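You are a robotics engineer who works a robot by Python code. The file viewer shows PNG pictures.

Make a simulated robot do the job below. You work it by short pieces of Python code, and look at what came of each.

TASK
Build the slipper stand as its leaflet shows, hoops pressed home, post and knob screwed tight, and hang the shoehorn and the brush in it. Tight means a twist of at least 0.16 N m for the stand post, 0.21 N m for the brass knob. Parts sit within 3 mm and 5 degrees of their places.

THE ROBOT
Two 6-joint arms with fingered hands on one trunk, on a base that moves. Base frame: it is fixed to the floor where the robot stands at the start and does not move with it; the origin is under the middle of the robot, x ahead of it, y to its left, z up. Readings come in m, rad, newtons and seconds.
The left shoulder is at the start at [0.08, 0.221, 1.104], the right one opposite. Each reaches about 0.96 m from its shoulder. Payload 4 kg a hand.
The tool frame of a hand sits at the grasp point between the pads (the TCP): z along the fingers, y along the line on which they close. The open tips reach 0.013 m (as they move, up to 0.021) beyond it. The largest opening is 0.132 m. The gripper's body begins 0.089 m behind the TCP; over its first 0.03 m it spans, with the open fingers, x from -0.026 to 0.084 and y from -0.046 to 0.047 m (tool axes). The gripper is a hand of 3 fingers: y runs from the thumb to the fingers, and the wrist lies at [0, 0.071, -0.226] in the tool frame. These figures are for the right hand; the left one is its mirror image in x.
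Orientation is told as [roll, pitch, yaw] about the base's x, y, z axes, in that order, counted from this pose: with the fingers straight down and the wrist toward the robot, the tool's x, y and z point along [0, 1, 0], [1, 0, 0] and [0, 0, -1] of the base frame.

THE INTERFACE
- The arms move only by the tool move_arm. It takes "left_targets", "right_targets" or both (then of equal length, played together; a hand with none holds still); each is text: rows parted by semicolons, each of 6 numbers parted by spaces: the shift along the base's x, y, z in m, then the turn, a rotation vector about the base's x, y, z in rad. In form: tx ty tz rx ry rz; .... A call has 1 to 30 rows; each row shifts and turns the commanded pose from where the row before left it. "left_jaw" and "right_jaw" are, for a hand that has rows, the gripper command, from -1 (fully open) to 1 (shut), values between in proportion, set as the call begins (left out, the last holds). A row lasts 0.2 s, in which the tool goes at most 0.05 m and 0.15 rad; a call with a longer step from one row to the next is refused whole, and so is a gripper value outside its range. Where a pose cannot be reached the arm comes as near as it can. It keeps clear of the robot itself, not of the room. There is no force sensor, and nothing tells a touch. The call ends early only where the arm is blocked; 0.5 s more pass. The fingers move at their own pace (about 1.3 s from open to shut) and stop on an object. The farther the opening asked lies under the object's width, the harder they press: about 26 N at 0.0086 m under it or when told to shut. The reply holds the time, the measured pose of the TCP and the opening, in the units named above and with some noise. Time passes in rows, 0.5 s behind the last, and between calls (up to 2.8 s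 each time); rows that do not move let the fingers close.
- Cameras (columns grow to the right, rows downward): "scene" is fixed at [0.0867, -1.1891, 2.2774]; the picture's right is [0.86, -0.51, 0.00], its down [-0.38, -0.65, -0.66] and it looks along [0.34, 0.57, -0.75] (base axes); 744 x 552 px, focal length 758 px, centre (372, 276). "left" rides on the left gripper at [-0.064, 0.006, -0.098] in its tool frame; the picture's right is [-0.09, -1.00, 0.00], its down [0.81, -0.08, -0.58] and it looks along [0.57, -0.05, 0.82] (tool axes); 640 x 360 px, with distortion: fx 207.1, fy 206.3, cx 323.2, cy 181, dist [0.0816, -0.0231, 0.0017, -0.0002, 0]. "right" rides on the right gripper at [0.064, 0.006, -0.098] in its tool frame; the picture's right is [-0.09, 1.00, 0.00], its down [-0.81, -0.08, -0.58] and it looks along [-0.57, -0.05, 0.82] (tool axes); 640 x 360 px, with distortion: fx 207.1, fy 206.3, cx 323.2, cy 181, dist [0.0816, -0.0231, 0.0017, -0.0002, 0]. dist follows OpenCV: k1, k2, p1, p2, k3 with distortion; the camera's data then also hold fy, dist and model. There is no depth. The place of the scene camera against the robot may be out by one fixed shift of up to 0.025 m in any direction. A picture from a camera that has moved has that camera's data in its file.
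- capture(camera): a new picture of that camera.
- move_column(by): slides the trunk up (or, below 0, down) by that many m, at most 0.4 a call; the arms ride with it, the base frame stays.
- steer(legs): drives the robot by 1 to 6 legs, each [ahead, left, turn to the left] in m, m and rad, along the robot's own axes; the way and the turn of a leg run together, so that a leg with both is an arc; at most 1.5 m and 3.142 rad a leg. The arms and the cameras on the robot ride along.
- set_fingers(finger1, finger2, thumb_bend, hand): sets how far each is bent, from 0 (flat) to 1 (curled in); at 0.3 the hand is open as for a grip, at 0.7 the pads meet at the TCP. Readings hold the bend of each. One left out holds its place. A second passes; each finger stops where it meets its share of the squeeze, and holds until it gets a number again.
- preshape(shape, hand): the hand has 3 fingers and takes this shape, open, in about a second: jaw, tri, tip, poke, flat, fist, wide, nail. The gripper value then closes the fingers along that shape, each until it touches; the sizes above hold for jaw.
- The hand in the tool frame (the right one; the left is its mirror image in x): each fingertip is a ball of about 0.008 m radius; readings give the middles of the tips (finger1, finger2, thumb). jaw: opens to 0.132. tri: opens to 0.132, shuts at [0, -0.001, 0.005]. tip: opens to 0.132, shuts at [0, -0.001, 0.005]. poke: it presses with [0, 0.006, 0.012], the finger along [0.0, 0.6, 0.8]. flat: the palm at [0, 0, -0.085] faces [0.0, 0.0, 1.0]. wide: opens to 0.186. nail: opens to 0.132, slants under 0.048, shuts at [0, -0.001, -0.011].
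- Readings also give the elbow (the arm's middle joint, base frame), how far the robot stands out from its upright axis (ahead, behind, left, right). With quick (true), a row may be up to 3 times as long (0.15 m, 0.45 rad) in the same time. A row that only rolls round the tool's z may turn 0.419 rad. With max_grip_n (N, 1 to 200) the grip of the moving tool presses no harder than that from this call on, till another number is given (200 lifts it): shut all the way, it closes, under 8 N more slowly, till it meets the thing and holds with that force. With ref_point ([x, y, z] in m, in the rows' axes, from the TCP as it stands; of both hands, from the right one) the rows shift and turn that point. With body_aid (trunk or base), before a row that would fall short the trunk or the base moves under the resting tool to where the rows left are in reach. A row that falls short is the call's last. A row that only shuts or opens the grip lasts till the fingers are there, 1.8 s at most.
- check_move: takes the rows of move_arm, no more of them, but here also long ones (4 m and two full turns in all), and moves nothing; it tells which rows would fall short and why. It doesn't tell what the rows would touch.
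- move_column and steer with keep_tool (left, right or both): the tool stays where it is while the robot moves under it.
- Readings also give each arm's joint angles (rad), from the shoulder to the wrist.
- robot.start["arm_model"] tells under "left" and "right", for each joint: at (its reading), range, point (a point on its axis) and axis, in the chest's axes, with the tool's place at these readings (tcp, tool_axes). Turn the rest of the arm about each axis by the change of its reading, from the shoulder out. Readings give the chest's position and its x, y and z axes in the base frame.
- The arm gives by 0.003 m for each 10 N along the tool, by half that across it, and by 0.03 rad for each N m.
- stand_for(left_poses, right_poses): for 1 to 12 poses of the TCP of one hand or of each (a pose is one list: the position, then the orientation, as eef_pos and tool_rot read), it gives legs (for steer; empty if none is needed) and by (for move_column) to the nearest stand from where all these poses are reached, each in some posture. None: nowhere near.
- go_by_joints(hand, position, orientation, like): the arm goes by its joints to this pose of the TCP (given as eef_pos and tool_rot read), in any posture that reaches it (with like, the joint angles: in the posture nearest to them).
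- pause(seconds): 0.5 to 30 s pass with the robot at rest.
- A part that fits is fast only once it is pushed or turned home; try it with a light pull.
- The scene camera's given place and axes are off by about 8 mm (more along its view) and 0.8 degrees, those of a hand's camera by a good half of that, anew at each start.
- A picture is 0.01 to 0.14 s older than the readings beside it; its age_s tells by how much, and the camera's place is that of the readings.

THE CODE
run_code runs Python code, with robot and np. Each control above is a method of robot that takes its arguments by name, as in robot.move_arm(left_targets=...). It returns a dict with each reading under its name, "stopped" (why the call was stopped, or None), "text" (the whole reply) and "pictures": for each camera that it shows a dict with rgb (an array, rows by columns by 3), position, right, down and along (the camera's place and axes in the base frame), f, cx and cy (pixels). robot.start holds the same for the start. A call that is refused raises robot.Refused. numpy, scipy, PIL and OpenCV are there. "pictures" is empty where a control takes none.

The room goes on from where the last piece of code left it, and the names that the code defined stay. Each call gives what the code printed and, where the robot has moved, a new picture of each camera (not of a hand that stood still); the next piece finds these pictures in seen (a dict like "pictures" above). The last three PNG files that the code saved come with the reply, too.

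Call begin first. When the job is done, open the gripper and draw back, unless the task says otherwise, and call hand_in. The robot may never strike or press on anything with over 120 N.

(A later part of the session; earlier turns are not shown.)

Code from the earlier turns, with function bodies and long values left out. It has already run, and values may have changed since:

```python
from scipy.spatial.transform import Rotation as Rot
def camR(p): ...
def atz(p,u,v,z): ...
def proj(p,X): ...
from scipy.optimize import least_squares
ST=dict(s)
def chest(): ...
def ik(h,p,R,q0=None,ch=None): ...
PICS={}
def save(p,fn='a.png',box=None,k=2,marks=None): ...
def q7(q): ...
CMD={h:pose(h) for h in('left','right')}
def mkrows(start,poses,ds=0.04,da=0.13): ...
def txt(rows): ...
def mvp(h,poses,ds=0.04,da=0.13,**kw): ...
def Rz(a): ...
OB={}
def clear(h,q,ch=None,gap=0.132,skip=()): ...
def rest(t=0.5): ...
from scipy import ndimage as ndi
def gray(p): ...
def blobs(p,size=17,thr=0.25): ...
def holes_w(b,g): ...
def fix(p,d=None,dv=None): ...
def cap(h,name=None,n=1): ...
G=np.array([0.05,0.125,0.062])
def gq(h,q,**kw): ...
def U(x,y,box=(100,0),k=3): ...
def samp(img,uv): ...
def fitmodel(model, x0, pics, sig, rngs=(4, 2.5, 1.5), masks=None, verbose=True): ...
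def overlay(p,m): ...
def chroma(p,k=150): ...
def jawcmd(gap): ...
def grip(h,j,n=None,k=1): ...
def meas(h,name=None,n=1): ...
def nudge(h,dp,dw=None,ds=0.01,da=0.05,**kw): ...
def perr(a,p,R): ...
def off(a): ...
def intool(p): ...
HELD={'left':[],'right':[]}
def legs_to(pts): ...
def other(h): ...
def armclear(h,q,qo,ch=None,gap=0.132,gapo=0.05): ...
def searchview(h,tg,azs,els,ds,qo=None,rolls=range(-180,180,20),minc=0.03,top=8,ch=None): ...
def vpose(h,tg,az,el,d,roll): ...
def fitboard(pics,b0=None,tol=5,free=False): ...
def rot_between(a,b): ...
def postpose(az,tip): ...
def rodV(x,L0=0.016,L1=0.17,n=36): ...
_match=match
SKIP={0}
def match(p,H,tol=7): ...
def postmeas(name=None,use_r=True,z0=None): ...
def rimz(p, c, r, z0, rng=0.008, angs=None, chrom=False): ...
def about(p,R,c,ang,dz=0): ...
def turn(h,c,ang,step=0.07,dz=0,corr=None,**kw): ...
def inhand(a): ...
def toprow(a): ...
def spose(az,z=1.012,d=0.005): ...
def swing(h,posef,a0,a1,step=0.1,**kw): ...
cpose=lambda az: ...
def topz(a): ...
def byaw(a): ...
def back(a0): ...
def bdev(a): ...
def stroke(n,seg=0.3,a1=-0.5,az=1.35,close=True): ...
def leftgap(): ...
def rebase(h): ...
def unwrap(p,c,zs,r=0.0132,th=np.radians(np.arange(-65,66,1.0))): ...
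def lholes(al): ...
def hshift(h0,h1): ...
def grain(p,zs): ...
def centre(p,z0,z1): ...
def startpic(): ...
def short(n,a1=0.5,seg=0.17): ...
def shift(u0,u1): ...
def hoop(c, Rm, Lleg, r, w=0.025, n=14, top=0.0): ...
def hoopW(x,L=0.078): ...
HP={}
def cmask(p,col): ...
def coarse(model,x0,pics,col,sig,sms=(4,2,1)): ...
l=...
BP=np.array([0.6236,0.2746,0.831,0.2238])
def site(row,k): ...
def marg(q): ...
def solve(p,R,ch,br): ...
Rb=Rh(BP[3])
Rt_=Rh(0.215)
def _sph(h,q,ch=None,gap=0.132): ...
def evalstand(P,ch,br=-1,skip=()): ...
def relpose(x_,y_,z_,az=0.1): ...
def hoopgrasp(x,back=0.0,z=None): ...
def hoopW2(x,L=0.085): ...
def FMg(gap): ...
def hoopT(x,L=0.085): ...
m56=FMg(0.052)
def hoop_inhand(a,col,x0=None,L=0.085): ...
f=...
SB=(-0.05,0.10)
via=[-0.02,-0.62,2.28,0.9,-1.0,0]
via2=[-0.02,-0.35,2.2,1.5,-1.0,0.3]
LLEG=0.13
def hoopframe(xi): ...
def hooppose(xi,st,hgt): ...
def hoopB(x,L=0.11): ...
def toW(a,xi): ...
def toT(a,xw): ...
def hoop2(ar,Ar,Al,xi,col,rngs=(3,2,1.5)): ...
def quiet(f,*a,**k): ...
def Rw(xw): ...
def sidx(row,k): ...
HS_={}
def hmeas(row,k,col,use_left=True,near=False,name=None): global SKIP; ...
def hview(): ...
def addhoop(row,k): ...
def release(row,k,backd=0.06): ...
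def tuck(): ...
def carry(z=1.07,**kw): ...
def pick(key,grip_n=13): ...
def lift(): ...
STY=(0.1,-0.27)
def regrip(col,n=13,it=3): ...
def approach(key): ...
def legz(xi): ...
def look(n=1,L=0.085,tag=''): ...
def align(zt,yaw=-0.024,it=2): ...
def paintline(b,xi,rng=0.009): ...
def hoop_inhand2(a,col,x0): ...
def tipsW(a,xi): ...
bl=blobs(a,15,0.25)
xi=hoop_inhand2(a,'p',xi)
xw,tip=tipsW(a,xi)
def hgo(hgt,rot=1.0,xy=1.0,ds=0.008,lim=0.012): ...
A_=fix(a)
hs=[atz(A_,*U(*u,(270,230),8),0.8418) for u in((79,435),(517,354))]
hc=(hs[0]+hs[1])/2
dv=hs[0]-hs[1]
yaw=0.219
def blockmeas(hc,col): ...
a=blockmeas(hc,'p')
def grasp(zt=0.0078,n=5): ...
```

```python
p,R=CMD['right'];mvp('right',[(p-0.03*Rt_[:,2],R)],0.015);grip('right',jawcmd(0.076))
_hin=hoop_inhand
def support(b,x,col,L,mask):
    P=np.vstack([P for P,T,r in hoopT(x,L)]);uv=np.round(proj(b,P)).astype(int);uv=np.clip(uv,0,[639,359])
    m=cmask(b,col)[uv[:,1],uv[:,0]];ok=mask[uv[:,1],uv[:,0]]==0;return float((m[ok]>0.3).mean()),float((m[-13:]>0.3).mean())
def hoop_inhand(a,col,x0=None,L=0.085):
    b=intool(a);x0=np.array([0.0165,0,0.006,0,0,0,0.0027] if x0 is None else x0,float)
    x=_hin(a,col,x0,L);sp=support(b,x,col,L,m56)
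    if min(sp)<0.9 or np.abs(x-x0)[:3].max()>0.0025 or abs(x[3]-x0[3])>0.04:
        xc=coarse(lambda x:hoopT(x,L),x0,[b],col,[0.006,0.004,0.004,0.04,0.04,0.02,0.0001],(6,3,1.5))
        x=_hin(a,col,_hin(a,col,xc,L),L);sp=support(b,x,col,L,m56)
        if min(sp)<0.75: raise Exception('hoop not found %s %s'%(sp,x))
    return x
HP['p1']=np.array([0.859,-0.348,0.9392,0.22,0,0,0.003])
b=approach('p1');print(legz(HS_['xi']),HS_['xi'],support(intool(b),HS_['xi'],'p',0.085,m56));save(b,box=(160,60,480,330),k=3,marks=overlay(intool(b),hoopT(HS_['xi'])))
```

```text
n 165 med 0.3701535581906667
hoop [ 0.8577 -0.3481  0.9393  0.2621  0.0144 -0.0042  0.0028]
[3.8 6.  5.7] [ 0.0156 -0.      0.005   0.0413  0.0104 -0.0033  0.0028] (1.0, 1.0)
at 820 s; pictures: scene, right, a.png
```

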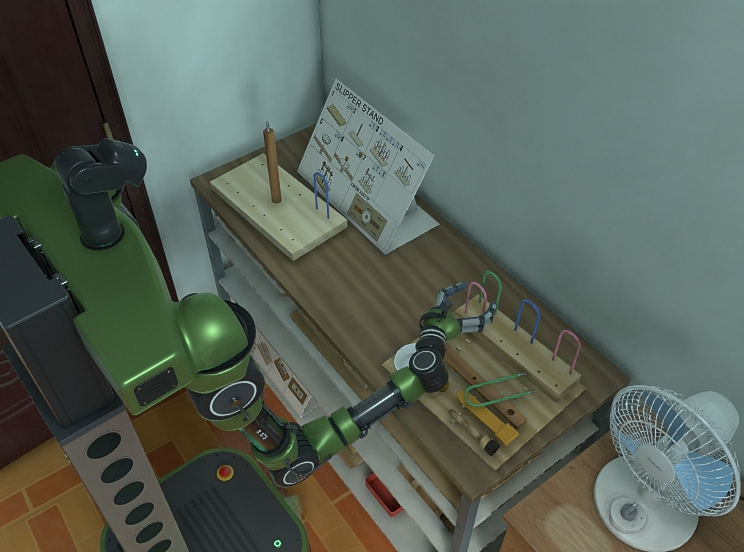

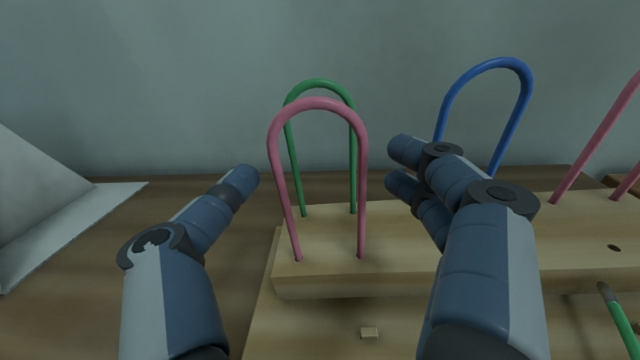

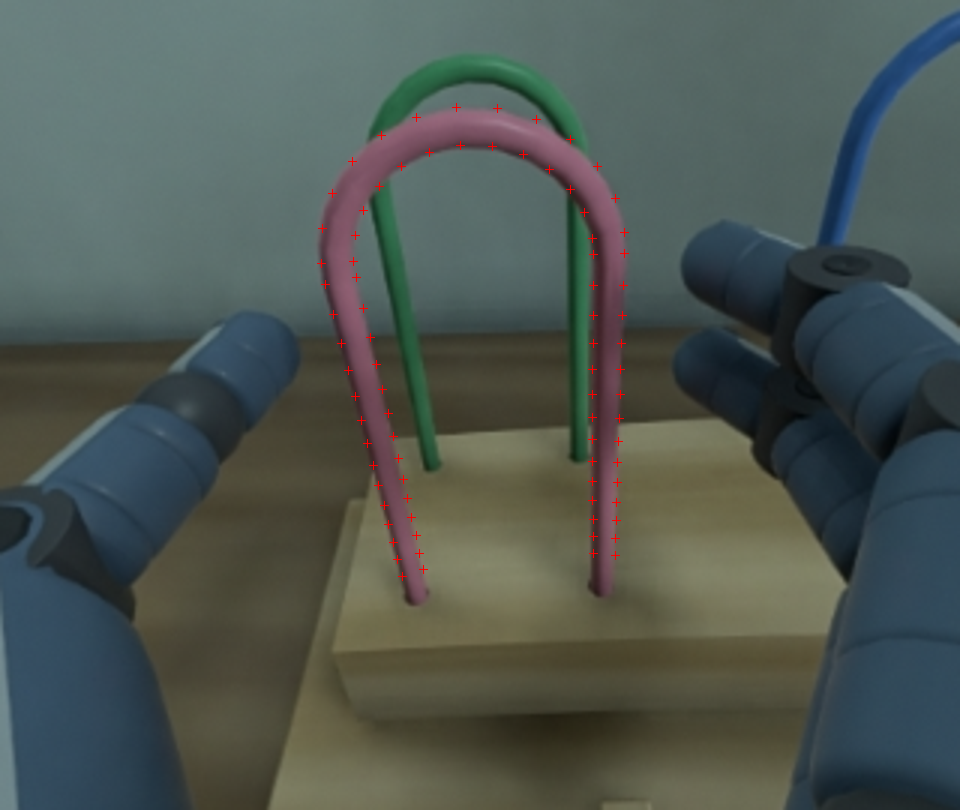

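```python
def align(zt,yaw=0,it=3):
    for i in range(it):
        rest();b=look(2,tag='open');xi=HS_['xi'];c,Rm=hoopframe(xi)
        dz=c[2]-0.0165*xi[4]-zt;d=np.array([c[0]-0.0165,c[1]-0.0004,dz])
        if abs(dz)<0.0005 and abs(d[1])<0.001:break
        if np.abs(d).max()>0.007: raise Exception('odd %s'%d)
        nudge('right',b['tR']@d)
def grasp(zt=0.0078,n=5):
    grip('right',jawcmd(0.064));align(zt,0.0,it=3)
    grip('right',1,n);rest();look(2,tag='grip')
    if ST['right_finger_gap']<0.0495 or legz(HS_['xi']).min()<5.0: return False
    for dz in(0.012,0.012,0.016):
        nudge('right',[0,0,dz],ds=0.004);a=look(2,0.09,'up')
    rest(2);a=cap('right',None,2);HS_['xi']=hoop_inhand2(a,HS_['col'],HS_['xi']);z=legz(HS_['xi']);print('out',z,HS_['xi']);return z.min()>4.6 and z.max()<10.4
print(grasp())
```

```text
open t 822.0 legz [5.  5.8 5.4] x,y [15.3 -0.5] rot [ 0.011  0.015 -0.002] gap 0.0637
open t 823.1 legz [8.3 9.5 9.1] x,y [16.4  0.7] rot [ 0.02   0.016 -0.001] gap 0.0637
open t 824.1 legz [7.2 8.6 8.2] x,y [16.2  0.5] rot [ 0.023  0.016 -0.002] gap 0.0637
grip t 825.8 legz [7.6 8.5 8.1] x,y [16.3  0.5] rot [ 0.015  0.016 -0.002] gap 0.0523
up t 827.0 legz [7.8 8.2 7.9] x,y [16.2  0.4] rot [ 0.005  0.014 -0.   ] gap 0.0523
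up t 828.2 legz [7.9 8.3 8. ] x,y [16.2  0.4] rot [ 0.005  0.01  -0.001] gap 0.0523
up t 829.4 legz [7.6 7.1 7.2] x,y [16.3  0.5] rot [-0.009 -0.004  0.001] gap 0.0523
out [7.9 7.1 7.2] [ 0.0163  0.0004  0.0075 -0.0148 -0.0036  0.001   0.0029]
True
at 831 s; pictures: scene, right
```

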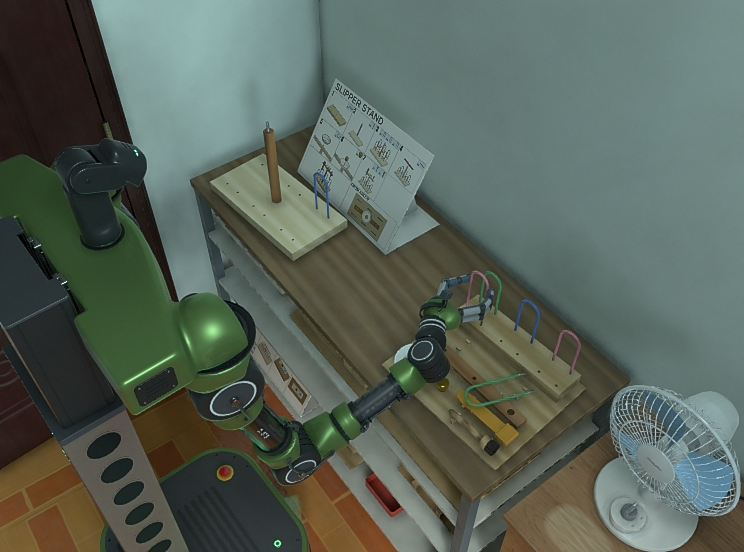

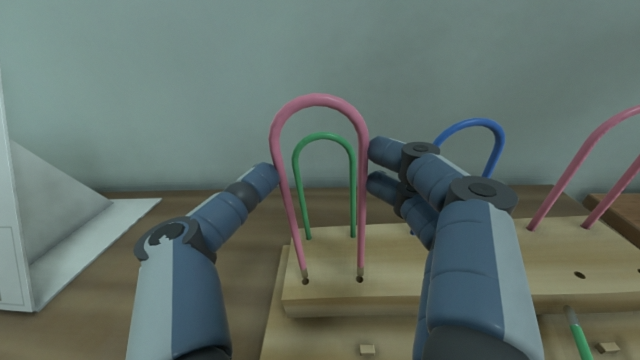

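```python
def cpath(h,poses,gap=0.056,skip=(),ch=None,q0=None,start=None):
    q=np.array(ST[h+'_joint angles'] if q0 is None else q0);p,R=CMD[h] if start is None else start;cs=[];mg=[];mx=0
    for r_ in mkrows((p,R),poses,0.015,0.06):
        p=p+r_[:3];R=Rot.from_rotvec(r_[3:]).as_matrix()@R;qn,e=ik(h,p,R,q,ch)
        if e>1e-3:return {'ok':False,'at':p,'q':qn}
        mx=max(mx,np.abs(qn-q).max());q=qn;cs.append(clear(h,q,ch,gap,skip));mg.append(marg(q))
    return {'ok':True,'clear':min(cs),'marg':round(float(min(mg)),2),'dq':round(float(mx),2),'q':q.round(2)}
def go(h,poses,ds=0.02,da=0.06,minc=0.012,gap=0.056,skip=()):
    c=cpath(h,poses,gap,skip)
    if not c['ok'] or c['clear'][0]<minc or c['dq']>0.45: raise Exception('path %s'%c)
    return mvp(h,poses,ds,da)
def to_board():
    HELD['right']=[((-0.11,sy*0.025,0.007),0.005) for sy in(1,-1)]
    p,R=CMD['right'];pc,Rc=relpose(0.63,-0.17,1.01,0.05)
    go('right',[(p+[0,0,0.02],R),(p-0.06*Rt_[:,2]+[0,0,0.045],R),(pc,Rc)],skip=('hoops',),minc=0.008);look(1,0.105,'carry')
    legs_to([SB]);look(1,0.105,'there')
    if legz(HS_['xi']).min()<3.5: raise Exception('slipping')
to_board()
def over(row,k,hgt): return hooppose(HS_['xi'],site(row,k),hgt)
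p,R=over(1,1,0.05);f=Rb[:,2];l=np.cross([0,0,1],f)
PATH=[(p-0.16*f-0.3*l,R),(p-0.16*f,R),(p,R),over(1,1,-0.017)]
for cz in(1.24,1.18,1.14):
    c,C_=chest();ch=(np.r_[c[:2],cz],C_);q0=ik('right',*CMD['right'],None,ch)[0];print(cz,cpath('right',PATH[:3],ch=ch,q0=q0),cpath('right',PATH,ch=ch,q0=q0,skip=('board',)))
```

```text
Traceback (most recent call last):
  File "code100", line 19, in <module>
    to_board()
    ~~~~~~~~^^
  File "code100", line 16, in to_board
    go('right',[(p+[0,0,0.02],R),(p-0.06*Rt_[:,2]+[0,0,0.045],R),(pc,Rc)],skip=('hoops',),minc=0.008);look(1,0.105,'carry')
    ~~^^^^^^^^^^^^^^^^^^^^^^^^^^^^^^^^^^^^^^^^^^^^^^^^^^^^^^^^^^^^^^^^^^^^^^^^^^^^^^^^^^^^^^^^^^^^^^^
  File "code100", line 11, in go
    if not c['ok'] or c['clear'][0]<minc or c['dq']>0.45: raise Exception('path %s'%c)
                                                          ^^^^^^^^^^^^^^^^^^^^^^^^^^^^
Exception: path {'ok': True, 'clear': (0.007, 'held', 'tray'), 'marg': 0.16, 'dq': 0.05, 'q': array([ 0.08, -0.04,  0.  ,  2.17,  1.12, -0.96,  0.7 ])}
at 831 s; pictures: none, as the robot has not moved
```

```python
OB['tray']=(np.array([0.78,-0.46,0.82]),Rz(0.22),np.array([0.165,0.18,0.023]))
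to_board()
def over(row,k,hgt): return hooppose(HS_['xi'],site(row,k),hgt)
p,R=over(1,1,0.05);f=Rb[:,2];l=np.cross([0,0,1],f)
PATH=[(p-0.16*f-0.3*l,R),(p-0.16*f,R),(p,R),over(1,1,-0.017)]
for cz in(1.24,1.18,1.14):
    c,C_=chest();ch=(np.r_[c[:2],cz],C_);q0=ik('right',*CMD['right'],None,ch)[0];print(cz,cpath('right',PATH[:3],ch=ch,q0=q0),cpath('right',PATH,ch=ch,q0=q0,skip=('board','table')))
```

```text
carry t 833.4 legz [7.7 6.9 7. ] x,y [16.3  0.5] rot [-0.015 -0.002  0.   ] gap 0.052
base [-0.0487, 0.1038, 0.166] [0.652, 0.29, 0.293, 0.316]
there t 836.5 legz [7.6 6.9 6.8] x,y [16.2  0.5] rot [-0.016  0.004  0.   ] gap 0.052
1.24 {'ok': True, 'clear': (0.032, 'h3', 'post'), 'marg': 0.11, 'dq': 0.07, 'q': array([-0.63,  0.49,  0.  ,  1.39,  0.45, -0.33,  1.14])} {'ok': True, 'clear': (0.032, 'h3', 'post'), 'marg': 0.09, 'dq': 0.14, 'q': array([-0.63,  0.47,  0.  ,  1.23,  0.87, -0.19,  0.71])}
1.18 {'ok': True, 'clear': (0.032, 'h3', 'post'), 'marg': -0.0, 'dq': 0.06, 'q': array([-0.63,  0.53,  0.  ,  1.49,  0.31, -0.48,  1.29])} {'ok': True, 'clear': (0.032, 'h3', 'post'), 'marg': -0.0, 'dq': 0.06, 'q': array([-0.63,  0.48,  0.  ,  1.37,  0.47, -0.32,  1.12])}
1.14 {'ok': True, 'clear': (0.032, 'h3', 'post'), 'marg': -0.06, 'dq': 0.05, 'q': array([-0.63,  0.58,  0.  ,  1.55,  0.27, -0.57,  1.34])} {'ok': True, 'clear': (0.032, 'h3', 'post'), 'marg': -0.06, 'dq': 0.05, 'q': array([-0.63,  0.51,  0.  ,  1.45,  0.36, -0.41,  1.24])}
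at 837 s; pictures: scene, right, left
```

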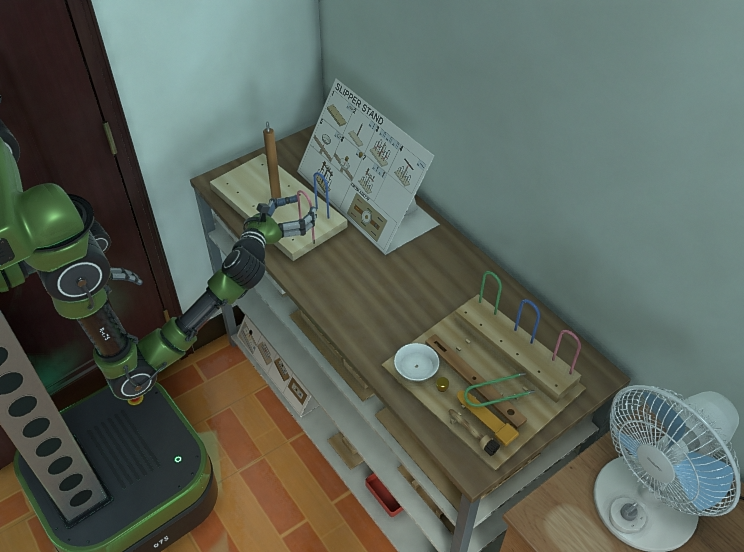

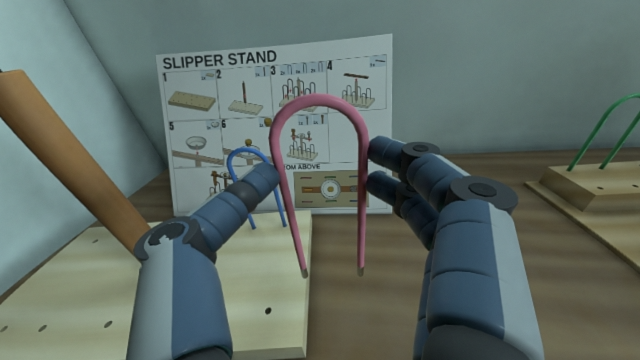

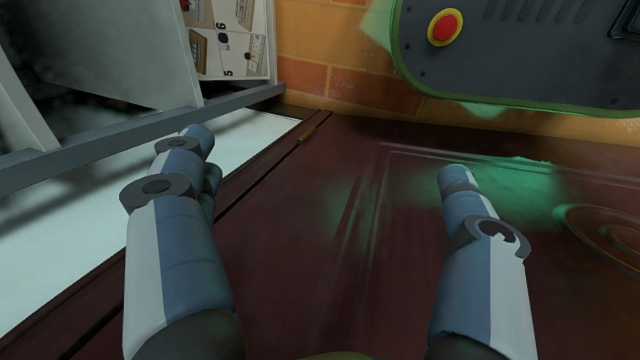

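```python
def hmeas(row,k,use_left=False,near=False,name=None):
    global SKIP
    col=HS_['col'];SKIP={0}|HS_['used']|(sidx(row,k) if near else set())
    ar=meas('right',name,2);Al=None
    if use_left:
        al=cap('left',None,1);b,(Ar,Al)=quiet(fitboard,[ar,al],tol=4);xw=hoop2(ar,Ar,Al,HS_['xi'],col);HS_['xi']=toT(ar,xw)
    else:
        b,(Ar,)=quiet(fitboard,[ar],tol=4)
        HS_['xi']=hoop_inhand2(ar,col,HS_['xi']) if HS_.get('e',[0,0,1])[2]>-0.006 or not near else hoop_inhand(ar,col,HS_['xi'],0.1)
        if len(match(ar,holes_w(BP,G),4))==0: b=BP.copy()
        Rt=camR(Ar)@camR(intool(ar)).T;xw=toW({'tR':Rt,'tp':Ar['position']-Rt@intool(ar)['position']},HS_['xi'])
    st=b[:3]+Rz(b[3])@np.array([row*0.062,k*0.125,0]);tip=xw[:3]-LLEG*Rw(xw)[:,2]
    e=Rz(b[3]).T@(tip-st);w=Rot.from_matrix(Rz(b[3])@Rw(xw).T).as_rotvec()
    print('tip',np.round(e*1000,1),'rot',np.round(-Rz(b[3]).T@w*1000,0),'legz',legz(HS_['xi']),'x',round(HS_['xi'][0]*1000,1),'off',off(ar)[0],'n',len(match(ar,holes_w(BP,G),4)))
    HS_.update(xw=xw,b=b,Ar=Ar,Al=Al,ar=ar,tip=tip,st=st,w=w,e=e);return e,w
p,R=over(1,1,0.05);PATH=[(p-0.135*f-0.3*l,R),(p-0.135*f,R),(p,R)]
print(robot.check_move(right_targets=txt(mkrows(CMD['right'],PATH+[over(1,1,-0.02)],0.04,0.1)))['text'].split('\n')[0])
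go('right',PATH);mvp('right',[over(1,1,0.022)],0.01)
HS_['e']=np.array([0,0,0.02])
hmeas(1,1);hgo(0.009);hmeas(1,1);hgo(0.002);hmeas(1,1,near=True);hview()
```

```text
every row is in reach
tip [ 2.1  0.3 22.1] rot [-7. -4.  2.] legz [9.4 8.5 8.6] x 15.8 off [-1.   1.4  0.7] n 2
tip [ 0.2 -1.2  8.7] rot [2. 0. 8.] legz [9.5 9.  9. ] x 15.7 off [-0.  -0.2  0.3] n 0
tip [-0.8  1.4  4.4] rot [ 4.  1. -4.] legz [9.3 8.7 8.8] x 15.7 off [-0.4  0.4  2.6] n 0
at 847 s; pictures: scene, right, a.png
```

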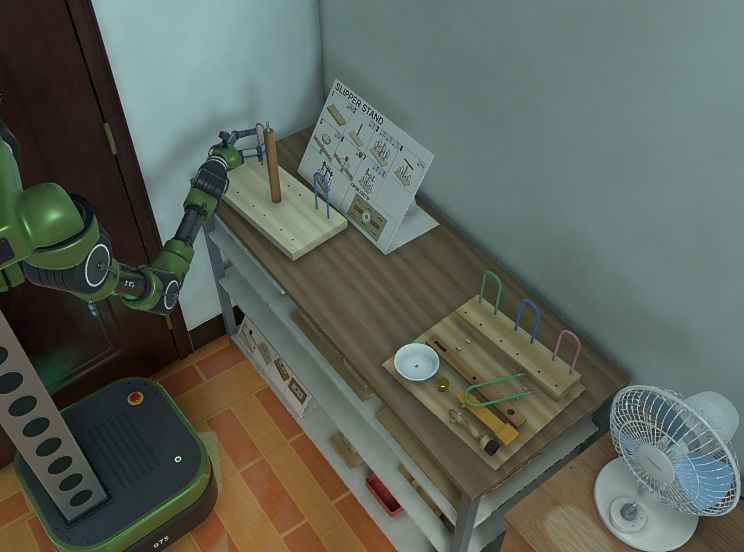

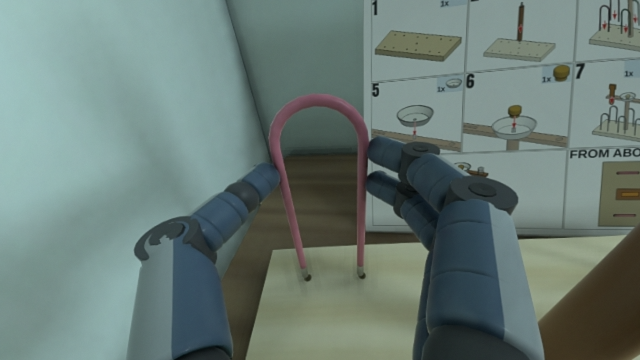

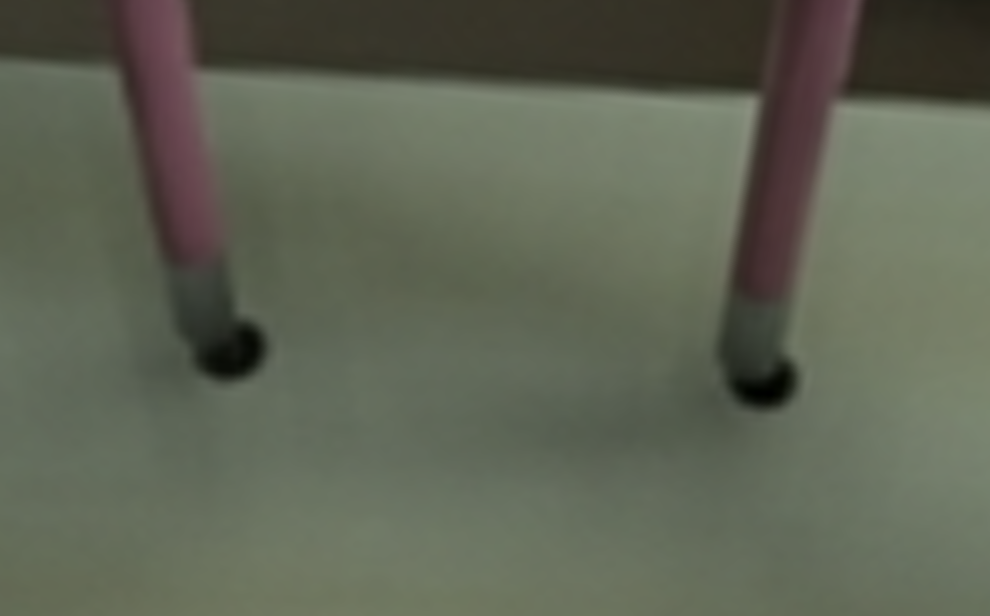

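```python
def holefit(p,c0,r=0.0033,span=75,rng=0.0028):
    g=gray(p)[...,None].repeat(3,-1);c=np.array(c0,float)
    for it in range(4):
        v=p['position'][:2]-c[:2];a0=np.arctan2(v[1],v[0]);A_=[];y=[]
        for a_ in a0+np.radians(np.linspace(-span,span,15)):
            d=np.array([np.cos(a_),np.sin(a_),0]);rr=np.arange(r-rng,r+rng+0.0008,0.00005)
            v_=samp(g,proj(p,c+rr[:,None]*d))[:,0];gr=v_[12:]-v_[:-12]
            if gr.max()<0.15*v_.max():continue
            w=np.clip(gr-0.7*gr.max(),0,None);A_.append(d[:2]);y.append((w@rr[6:-6])/w.sum()-r)
        if len(y)<6:return None
        c[:2]+=least_squares(lambda x:(np.array(A_)@x-y)/0.0002,[0,0],x_scale=0.001,loss='soft_l1').x
    return c
Hh=holes_w(BP,G);pp=fix(PICS['hb0'])
for j in sidx(1,-1):
    u=[u for k_,u in _match(PICS['hb0'],Hh,5) if k_==j][0];print(atz(pp,*u,0.831),holefit(pp,Hh[j]))
_hmeas=hmeas
def hnear(row,k):
    ar=meas('right',None,2);HS_['xi']=hoop_inhand2(ar,HS_['col'],HS_['xi']);Ar=fix(ar);xw=toW(ar,HS_['xi']);tip=xw[:3]-LLEG*Rw(xw)[:,2]
    js=sorted(sidx(row,k));Hh=holes_w(BP,G);hs=[holefit(Ar,Hh[j]) for j in js]
    if any(h_ is None for h_ in hs) or abs(np.linalg.norm(hs[0]-hs[1])-0.05)>0.0012: print('holes?',hs);hs=[Hh[j] for j in js]
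    st=(hs[0]+hs[1])/2;dv=hs[0]-hs[1];yaw=np.arctan2(-dv[0],dv[1]);ar['mp']=ar['tp']
    e=Rz(BP[3]).T@(tip-st);w=Rot.from_matrix(Rz(0.5*(yaw+BP[3]))@Rw(xw).T).as_rotvec()
    print('near tip',np.round(e*1000,1),'rot',np.round(-Rz(BP[3]).T@w*1000,0),'legz',legz(HS_['xi']),'holes',((st-site(row,k))[:2]*1000).round(1),round(yaw,3),'off',off(ar)[0])
    HS_.update(xw=xw,Ar=Ar,Al=None,ar=ar,tip=tip,st=st,w=w,e=e);return e,w
e,w=hnear(1,1);hgo(0.0025,0.5);e,w=hnear(1,1);hview()
```

```text
[0.7059 0.1916 0.831 ] [0.706  0.1917 0.831 ]
[0.7172 0.1427 0.831 ] [0.7173 0.1428 0.831 ]
near tip [-0.8  1.3  4.3] rot [ 4.  2. -3.] legz [9.4 8.9 8.9] holes [ 0.1 -0. ] 0.223 off [-0.7  0.3  2.6]
near tip [0.9 0.7 0.9] rot [ 2.  0. -3.] legz [9.5 8.9 9. ] holes [-0.7  0.5] 0.223 off [-0.7  1.7  1.1]
at 848 s; pictures: scene, a.png
```

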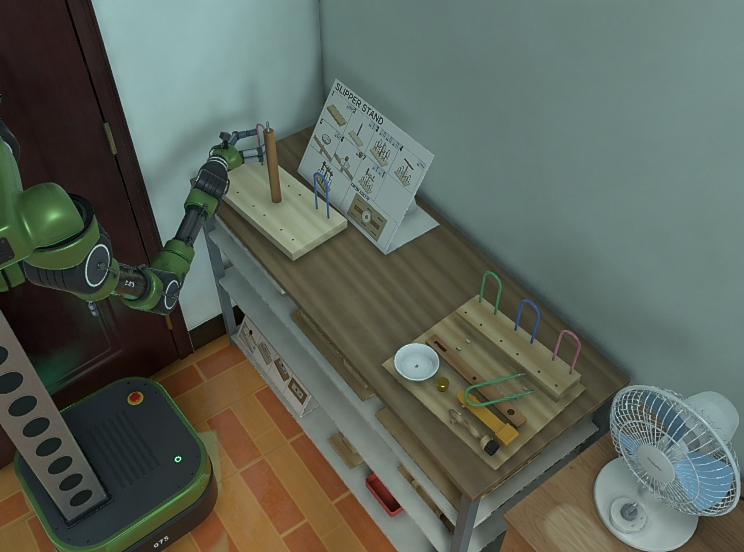

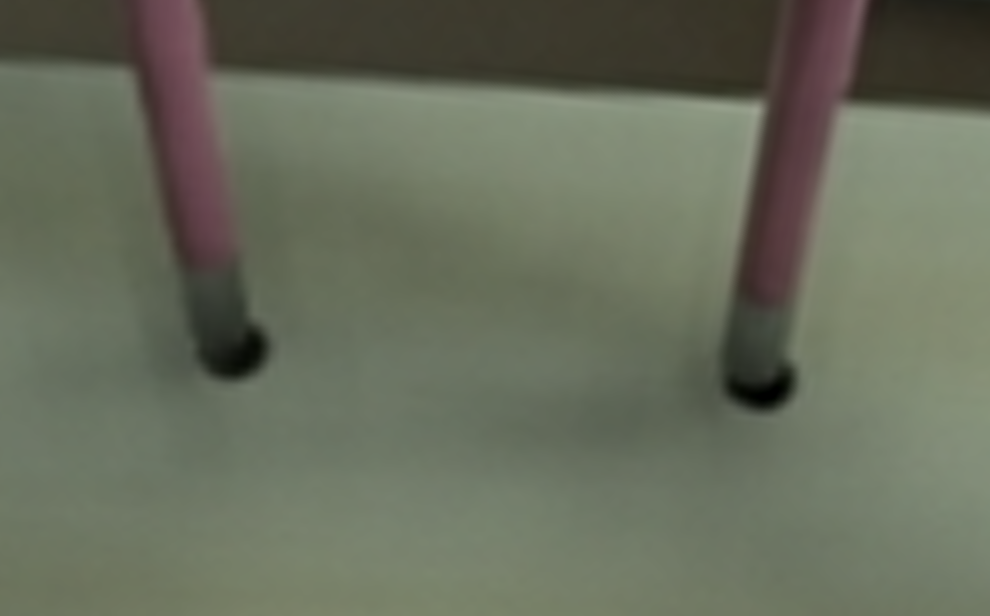

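```python
def hdepth(row,k,tag=''):
    ar=meas('right',None,1);xi=hoop_inhand(ar,HS_['col'],HS_['xi'],0.1);HS_['xi']=xi;xw=toW(ar,xi);xw[:3]+=ar['mp']-ar['tp'];tip=xw[:3]-LLEG*Rw(xw)[:,2]
    e=Rz(BP[3]).T@(tip-site(row,k)-[0,0,BP[2]]);o=off(ar)[0]
    print(tag,'tip',np.round(e*1000,1),'legz',legz(xi),'x',round(xi[0]*1000,1),'rot',xi[3:6].round(3),'off',o);HS_.update(Ar=fix(ar),Al=None,ar=ar);return e[2],o[2],xi[0]
def press(row,k):
    d,o0,x0=hdepth(row,k,'in')
    if d>-0.002: print('NOT IN');return False
    nudge('right',[0,0,-0.014-d],ds=0.003);d,o0,x1=hdepth(row,k,'deep')
    if d>-0.011: print('STUCK');return False
    grip('right',1,12);nudge('right',[0,0,-0.0165-d],ds=0.001);d,o,x1=hdepth(row,k,'seat')
    for i in range(5):
        nudge('right',[0,0,-0.0015],ds=0.001);d,o,x_=hdepth(row,k,'press')
        if o-o0>3.0 or x_-x1>0.002:break
    nudge('right',[0,0,(o-o0)*0.001+0.0003],ds=0.002);d0,o1,_=hdepth(row,k,'relax')
    nudge('right',[0,0,0.0025],ds=0.001);d1,o2,_=hdepth(row,k,'pull')
    nudge('right',[0,0,-0.0035],ds=0.001);hdepth(row,k,'back');return True
hgo(-0.005,0.5,0.7,0.002);press(1,1);hview()
```

```text
in tip [ 1.1  0.4 -5.5] legz [ 9.1 10.  10.2] x 15.7 rot [ 0.021 -0.008  0.002] off [-0.3  1.   0.6]
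deep tip [ -0.8  -0.8 -13.4] legz [ 8.6 10.3  9.9] x 15.6 rot [ 0.03   0.016 -0.005] off [0.7 0.8 1.4]
seat tip [ -2.1  -0.8 -17.9] legz [ 9.1 10.5  9.9] x 15.6 rot [ 0.021  0.026 -0.006] off [ 0.3  0.9 -0.1]
press tip [ -1.9  -1.9 -17.1] legz [ 9.  10.6  9.9] x 16.0 rot [ 0.023  0.03  -0.008] off [0.9 0.3 1.8]
press tip [  1.1   1.3 -16. ] legz [11.1 11.7 11.4] x 16.8 rot [0.01  0.012 0.002] off [-0.4  1.4  3.6]
press tip [  1.3  -0.2 -16.3] legz [11.6 12.4 12.3] x 18.6 rot [ 0.015  0.004 -0.001] off [-1.3 -0.2  3. ]
relax tip [ -2.3   0.1 -16.6] legz [11.2 11.3 10.7] x 18.2 rot [-0.003  0.025 -0.006] off [-1.4  0.6  1.1]
pull tip [ -1.5  -0.3 -16.4] legz [10.8 11.4 11.1] x 17.8 rot [ 0.009  0.015 -0.005] off [-1.3  0.4 -0.6]
back tip [ -1.9  -0.7 -17.9] legz [11.2 11.4 10.6] x 18.3 rot [-0.004  0.032 -0.009] off [-0.3  0.4  0.8]
at 861 s; pictures: scene, right, a.png
```

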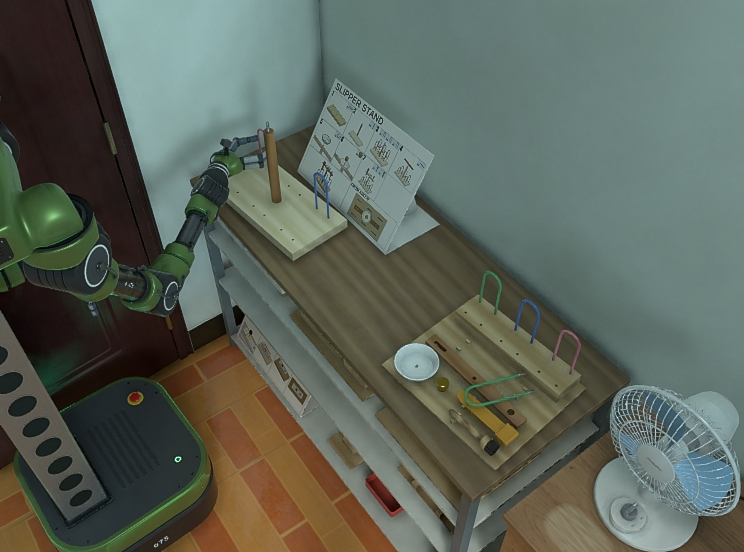

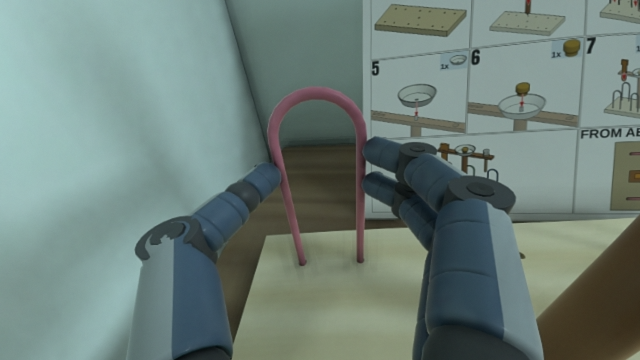

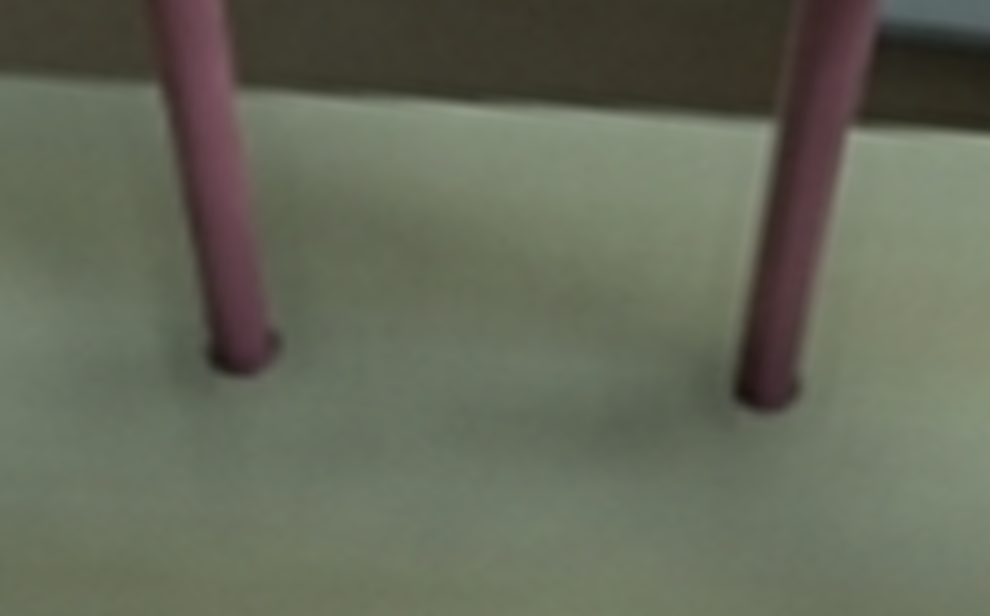

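```python
release(1,1,0.05)
p,R=CMD['right'];pc,Rc=relpose(0.63,-0.17,1.01,0.05)
go('right',[(p-0.09*f+[0,0,0.07],Rb),(p-0.09*f-0.3*l+[0,0,0.07],Rb),(pc,Rc)],0.035,0.1,gap=0.078)
legs_to([STY]);approach('g2');print(grasp())
```

```text
standing [ 0.0023 -0.0001  0.9429] [ 0.2282  0.041  -0.0048]
base [0.0995, -0.272, 0.176] [0.652, 0.29, 0.293, 0.316]
n 169 med 0.30483194264215785
hoop [ 0.9062 -0.3374  0.9391  0.1806  0.0009  0.001   0.0027]
open t 877.7 legz [3.1 2.9 2.6] x,y [15.1  1.7] rot [-0.006  0.014 -0.002] gap 0.0635
open t 878.9 legz [7.4 7.6 7.3] x,y [16.4  0.7] rot [ 0.001  0.011 -0.003] gap 0.0635
grip t 880.5 legz [7.9 7.6 7.2] x,y [16.3  0.4] rot [-0.011  0.016 -0.005] gap 0.0518
up t 881.7 legz [8.  7.4 7.4] x,y [16.2  0.3] rot [-0.011  0.002 -0.005] gap 0.0518
up t 882.7 legz [8.  7.4 7.3] x,y [16.2  0.4] rot [-0.012  0.003 -0.   ] gap 0.0517
up t 883.8 legz [8.  7.5 7.3] x,y [16.2  0.3] rot [-0.011  0.008 -0.003] gap 0.0517
out [8.  7.3 7.4] [ 0.0163  0.0003  0.0076 -0.0134 -0.004  -0.0026  0.0027]
True
at 886 s; pictures: scene, right, left
```

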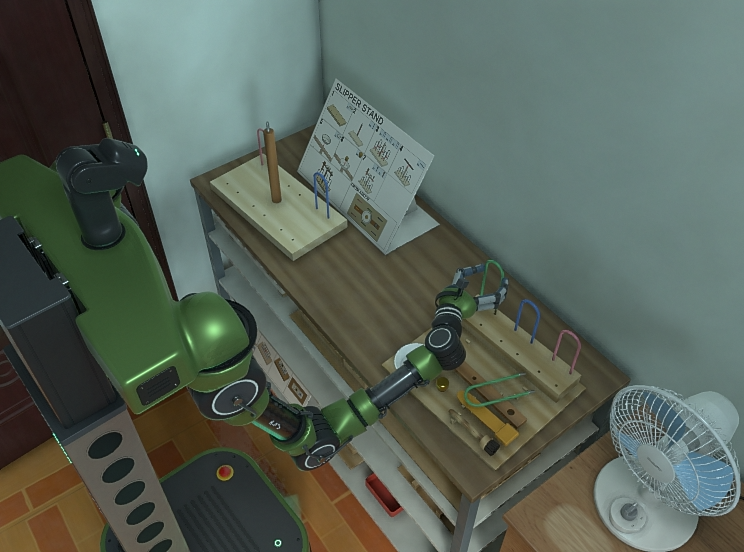

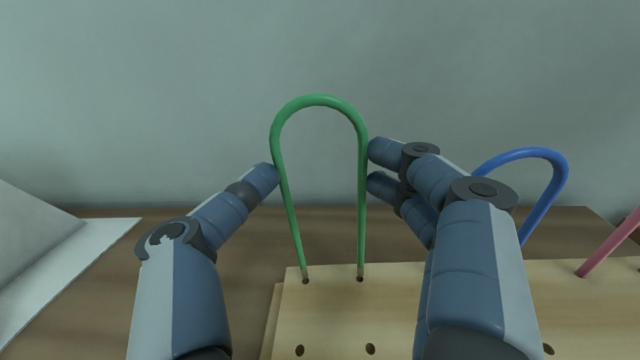

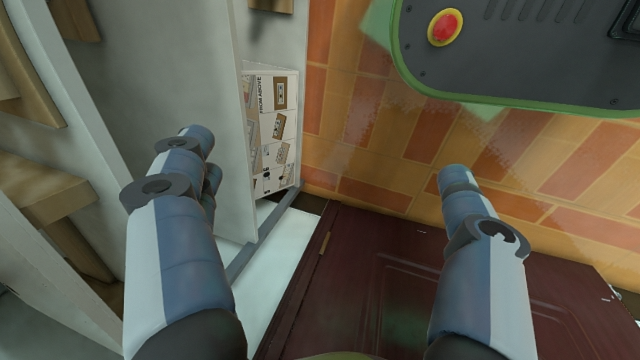

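```python
to_board()
p,R=over(1,0,0.206);print(p)
PATH=[(np.r_[CMD['right'][0][:2],1.1],Rb),(p-0.14*l,R),(p,R)]
print(cpath('right',PATH),cpath('right',PATH+[over(1,0,0.0)],skip=('post','board','table')))
qr=solve(*over(1,0,0.0),None,-1);print(qr)
for o in searchview('left',site(1,0)+[0,0,0.85],[-1.0,-0.85,-0.7,-0.55,-0.4],[0.35,0.5],[0.27,0.31],qr,minc=0.022):print(o)
```

```text
carry t 888.3 legz [8.3 7.6 7.5] x,y [16.1  0.3] rot [-0.015  0.004 -0.002] gap 0.0517
base [-0.0493, 0.1039, 0.173] [0.65, 0.29, 0.294, 0.316]
there t 891.1 legz [8.4 7.7 7.5] x,y [16.   0.3] rot [-0.015  0.008 -0.002] gap 0.0514
[0.6762 0.2868 1.1509]
{'ok': True, 'clear': (0.027, 'h6', 'post'), 'marg': 0.02, 'dq': 0.06, 'q': array([-0.4 ,  0.52,  0.  ,  1.84,  0.49, -0.84,  1.23])} {'ok': True, 'clear': (0.036, 'h3', 'hoop1-1'), 'marg': 0.02, 'dq': 0.08, 'q': array([-0.4 ,  0.3 ,  0.  ,  1.53,  0.98, -0.43,  0.64])}
[-0.4049  0.3021  0.      1.5298  0.9788 -0.4344  0.6379]
(-0.7, 0.35, 0.31, -180, [0.08, 0.29, 2.02, 0.03, -1.38, -2.38], 0.03, 0.051)
(-0.7, 0.35, 0.31, -160, [0.05, 0.17, 2.1, 0.01, -1.07, -2.59], 0.032, 0.069)
(-0.7, 0.5, 0.31, -180, [0.01, 0.42, 1.98, -0.1, -1.56, -2.42], 0.032, 0.036)
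(-0.7, 0.5, 0.31, -160, [-0.02, 0.29, 2.09, -0.11, -1.28, -2.63], 0.023, 0.052)
(-0.7, 0.5, 0.31, -100, [0.08, -0.02, 2.09, 0.98, -0.51, 2.07], 0.033, 0.057)
(-0.7, 0.5, 0.31, 160, [0.05, 0.53, 1.84, -0.04, -1.79, -2.22], 0.037, 0.029)
(-0.55, 0.35, 0.27, -160, [-0.13, 0.16, 2.06, -0.34, -1.07, -2.29], 0.024, 0.026)
(-0.55, 0.35, 0.31, -180, [-0.02, 0.23, 2.12, -0.17, -1.43, -2.2], 0.05, 0.035)
(-0.55, 0.35, 0.31, -160, [-0.08, 0.11, 2.18, -0.27, -1.12, -2.36], 0.048, 0.053)
(-0.55, 0.35, 0.31, -140, [-0.11, -0.01, 2.19, -0.33, -0.76, -2.53], 0.03, 0.072)
(-0.55, 0.35, 0.31, 160, [0.05, 0.34, 2.02, -0.04, -1.67, -2.02], 0.04, 0.023)
(-0.55, 0.5, 0.31, -160, [-0.13, 0.26, 2.14, -0.34, -1.34, -2.46], 0.046, 0.035)
(-0.55, 0.5, 0.31, -140, [-0.16, 0.12, 2.19, -0.34, -1.0, -2.66], 0.048, 0.055)
(-0.55, 0.5, 0.31, -100, [-0.08, -0.09, 2.16, 0.36, -0.34, 2.59], 0.033, 0.049)
(-0.55, 0.5, 0.31, -80, [0.02, -0.12, 2.08, 1.46, -0.44, 1.31], 0.033, 0.038)
(-0.4, 0.35, 0.31, -160, [-0.22, 0.09, 2.2, -0.55, -1.21, -2.15], 0.057, 0.04)
(-0.4, 0.35, 0.31, -140, [-0.27, -0.03, 2.2, -0.72, -0.89, -2.22], 0.041, 0.056)
(-0.4, 0.35, 0.31, -120, [-0.28, -0.13, 2.16, -0.93, -0.54, -2.22], 0.026, 0.051)
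(-0.4, 0.5, 0.31, -140, [-0.3, 0.12, 2.2, -0.65, -1.11, -2.44], 0.062, 0.04)
(-0.4, 0.5, 0.31, -120, [-0.3, -0.0, 2.2, -0.68, -0.75, -2.59], 0.048, 0.05)
(-0.4, 0.5, 0.31, -100, [-0.26, -0.11, 2.18, -0.59, -0.37, -2.86], 0.036, 0.04)
at 891 s; pictures: scene, right, left
```

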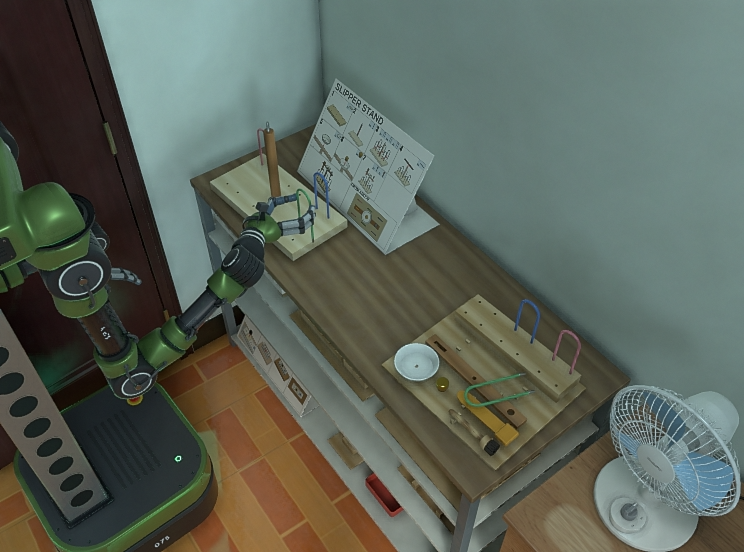

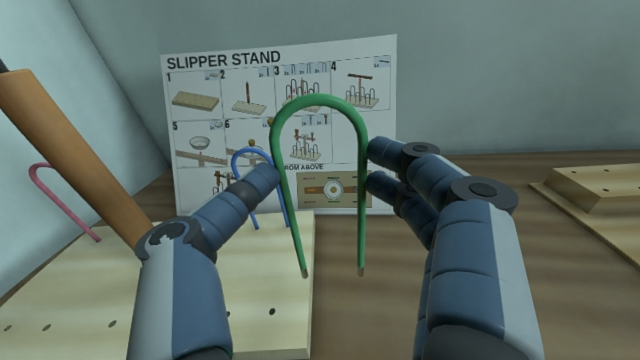

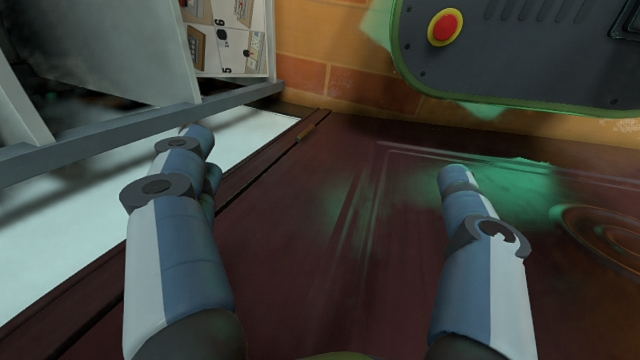

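```python
p_,R_=vpose('left',site(1,0)+[0,0,0.85],-0.55,0.5,0.31,-80);QV2,e=ik('left',p_,R_,q7([0.02,-0.12,2.08,1.46,-0.44,1.31]))
go('right',PATH);a=meas('right',None,2);HS_['xi']=hoop_inhand2(a,'g',HS_['xi']);print(HS_['xi'],legz(HS_['xi']))
print('post in tool',a['tR'].T@(np.r_[BP[:2],1.1]-a['tp']))
gq('left',via,minc=0.015);gq('left',via2,minc=0.015);gq('left',QV2,minc=0.015)
p,R=over(1,0,0.15);dp,dw=perr(a,*over(1,0,0.206));print(dp,dw)
nudge('right',dp,dw);nudge('right',[0,0,-0.06],ds=0.012);a=meas('right','gm0',2);print('post in tool',a['tR'].T@(np.r_[BP[:2],1.1]-a['tp']),off(a))
```

```text
[ 0.0161  0.0004  0.008  -0.0122 -0.0033  0.001   0.0026] [8.4 7.7 7.8]
post in tool [-0.0486 -0.0011 -0.0542]
[-0.0003  0.0007  0.0021] [ 0.0004  0.0096 -0.0028]
post in tool [ 0.0069 -0.0017 -0.0533] (array([-0.2, -1.6,  0. ]), array([-2.9, -0.5,  2. ]))
at 906 s; pictures: scene, right, left
```

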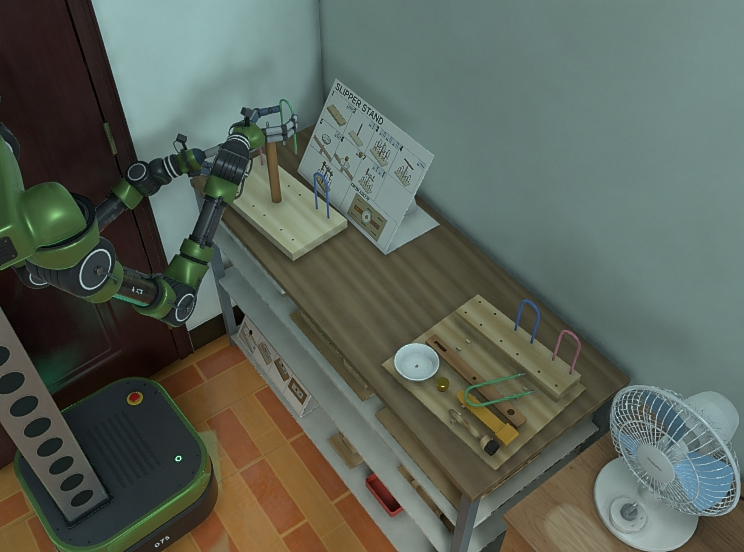

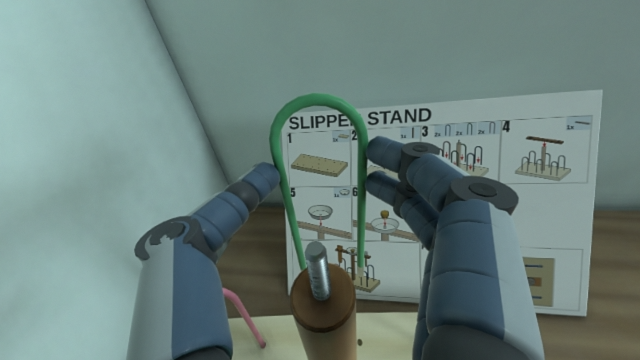

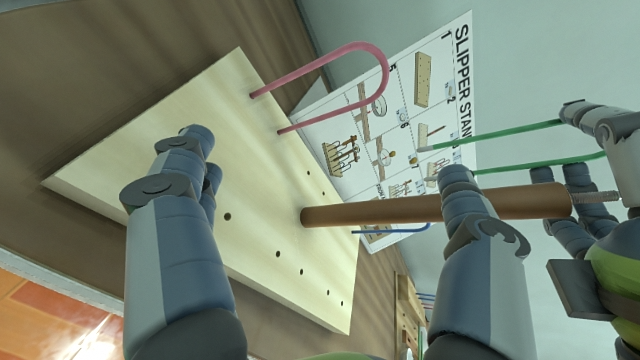

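```python
def hleft(row,k,near=False):
    global SKIP
    SKIP={0}|HS_['used']|(sidx(row,k) if near else set());col=HS_['col']
    ar=meas('right',None,1);al=cap('left',None,3);b,(Al,)=quiet(fitboard,[al],tol=4)
    # put the left view in the frame in which the board is at BP
    Q=Rz(BP[3]-b[3]);Al=dict(Al);Al.update(position=Q@(Al['position']-b[:3])+BP[:3],right=Q@Al['right'],down=Q@Al['down'],along=Q@Al['along'])
    x0=toW({'tp':ar['mp'],'tR':ar['mR']},HS_['xi']);mk=ndi.binary_dilation(cmask(Al,col)>0.4,iterations=2)==0
    xw=fitmodel(hoopB,x0,[chroma(Al)],[0.0005,0.0005,0.0005,0.005,0.005,0.003,0.0003],rngs=(3,2,1.5),masks=[mk],verbose=False)
    st=site(row,k)+[0,0,BP[2]];tip=xw[:3]-LLEG*Rw(xw)[:,2];tip0=x0[:3]-LLEG*Rw(x0)[:,2]
    e=Rz(BP[3]).T@(tip-st);w=Rot.from_matrix(Rz(BP[3])@Rw(xw).T).as_rotvec()
    print('left tip',np.round(e*1000,1),'by hand',np.round(Rz(BP[3]).T@(tip0-st)*1000,1),'rot',np.round(-Rz(BP[3]).T@w*1000,0),'off',off(ar)[0],'n',len(match(al,holes_w(BP,G),4)))
    HS_.update(xw=xw,Ar=Al,Al=None,ar=ar,tip=tip,st=st,w=w,e=e);return e,w
print(armclear('right',solve(*over(1,0,-0.02),None,-1),ST['left_joint angles'],gap=0.056,gapo=0.132))
nudge('right',[0,0,-0.07],ds=0.015);a=meas('right');print('post in tool',a['tR'].T@(np.r_[BP[:2],1.0]-a['tp']),off(a))
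nudge('right',[0,0,-0.06],ds=0.012);hleft(1,0);hgo(0.008);hleft(1,0)
Al=HS_['Ar'];save(Al,'b.png',box=(280,100,480,240),k=5.5,marks=overlay(Al,hoopB(HS_['xw'])));hview()
```

```text
(0.048, 'h8', 'h2')
post in tool [-0.0237  0.0012 -0.0541] (array([0.1, 0.8, 0.4]), array([-1.4,  1. ,  2.7]))
left tip [ 0.3  0.5 17.3] by hand [ 0.9  0.9 17.4] rot [ 3.  0. -0.] off [ 0.8  0.1 -0.7] n 6
left tip [-1.3  1.3  8.1] by hand [-1.5  0.6  7.4] rot [4. 1. 3.] off [-1.  -0.7 -1.4] n 4
at 911 s; pictures: scene, right, b.png, a.png
```

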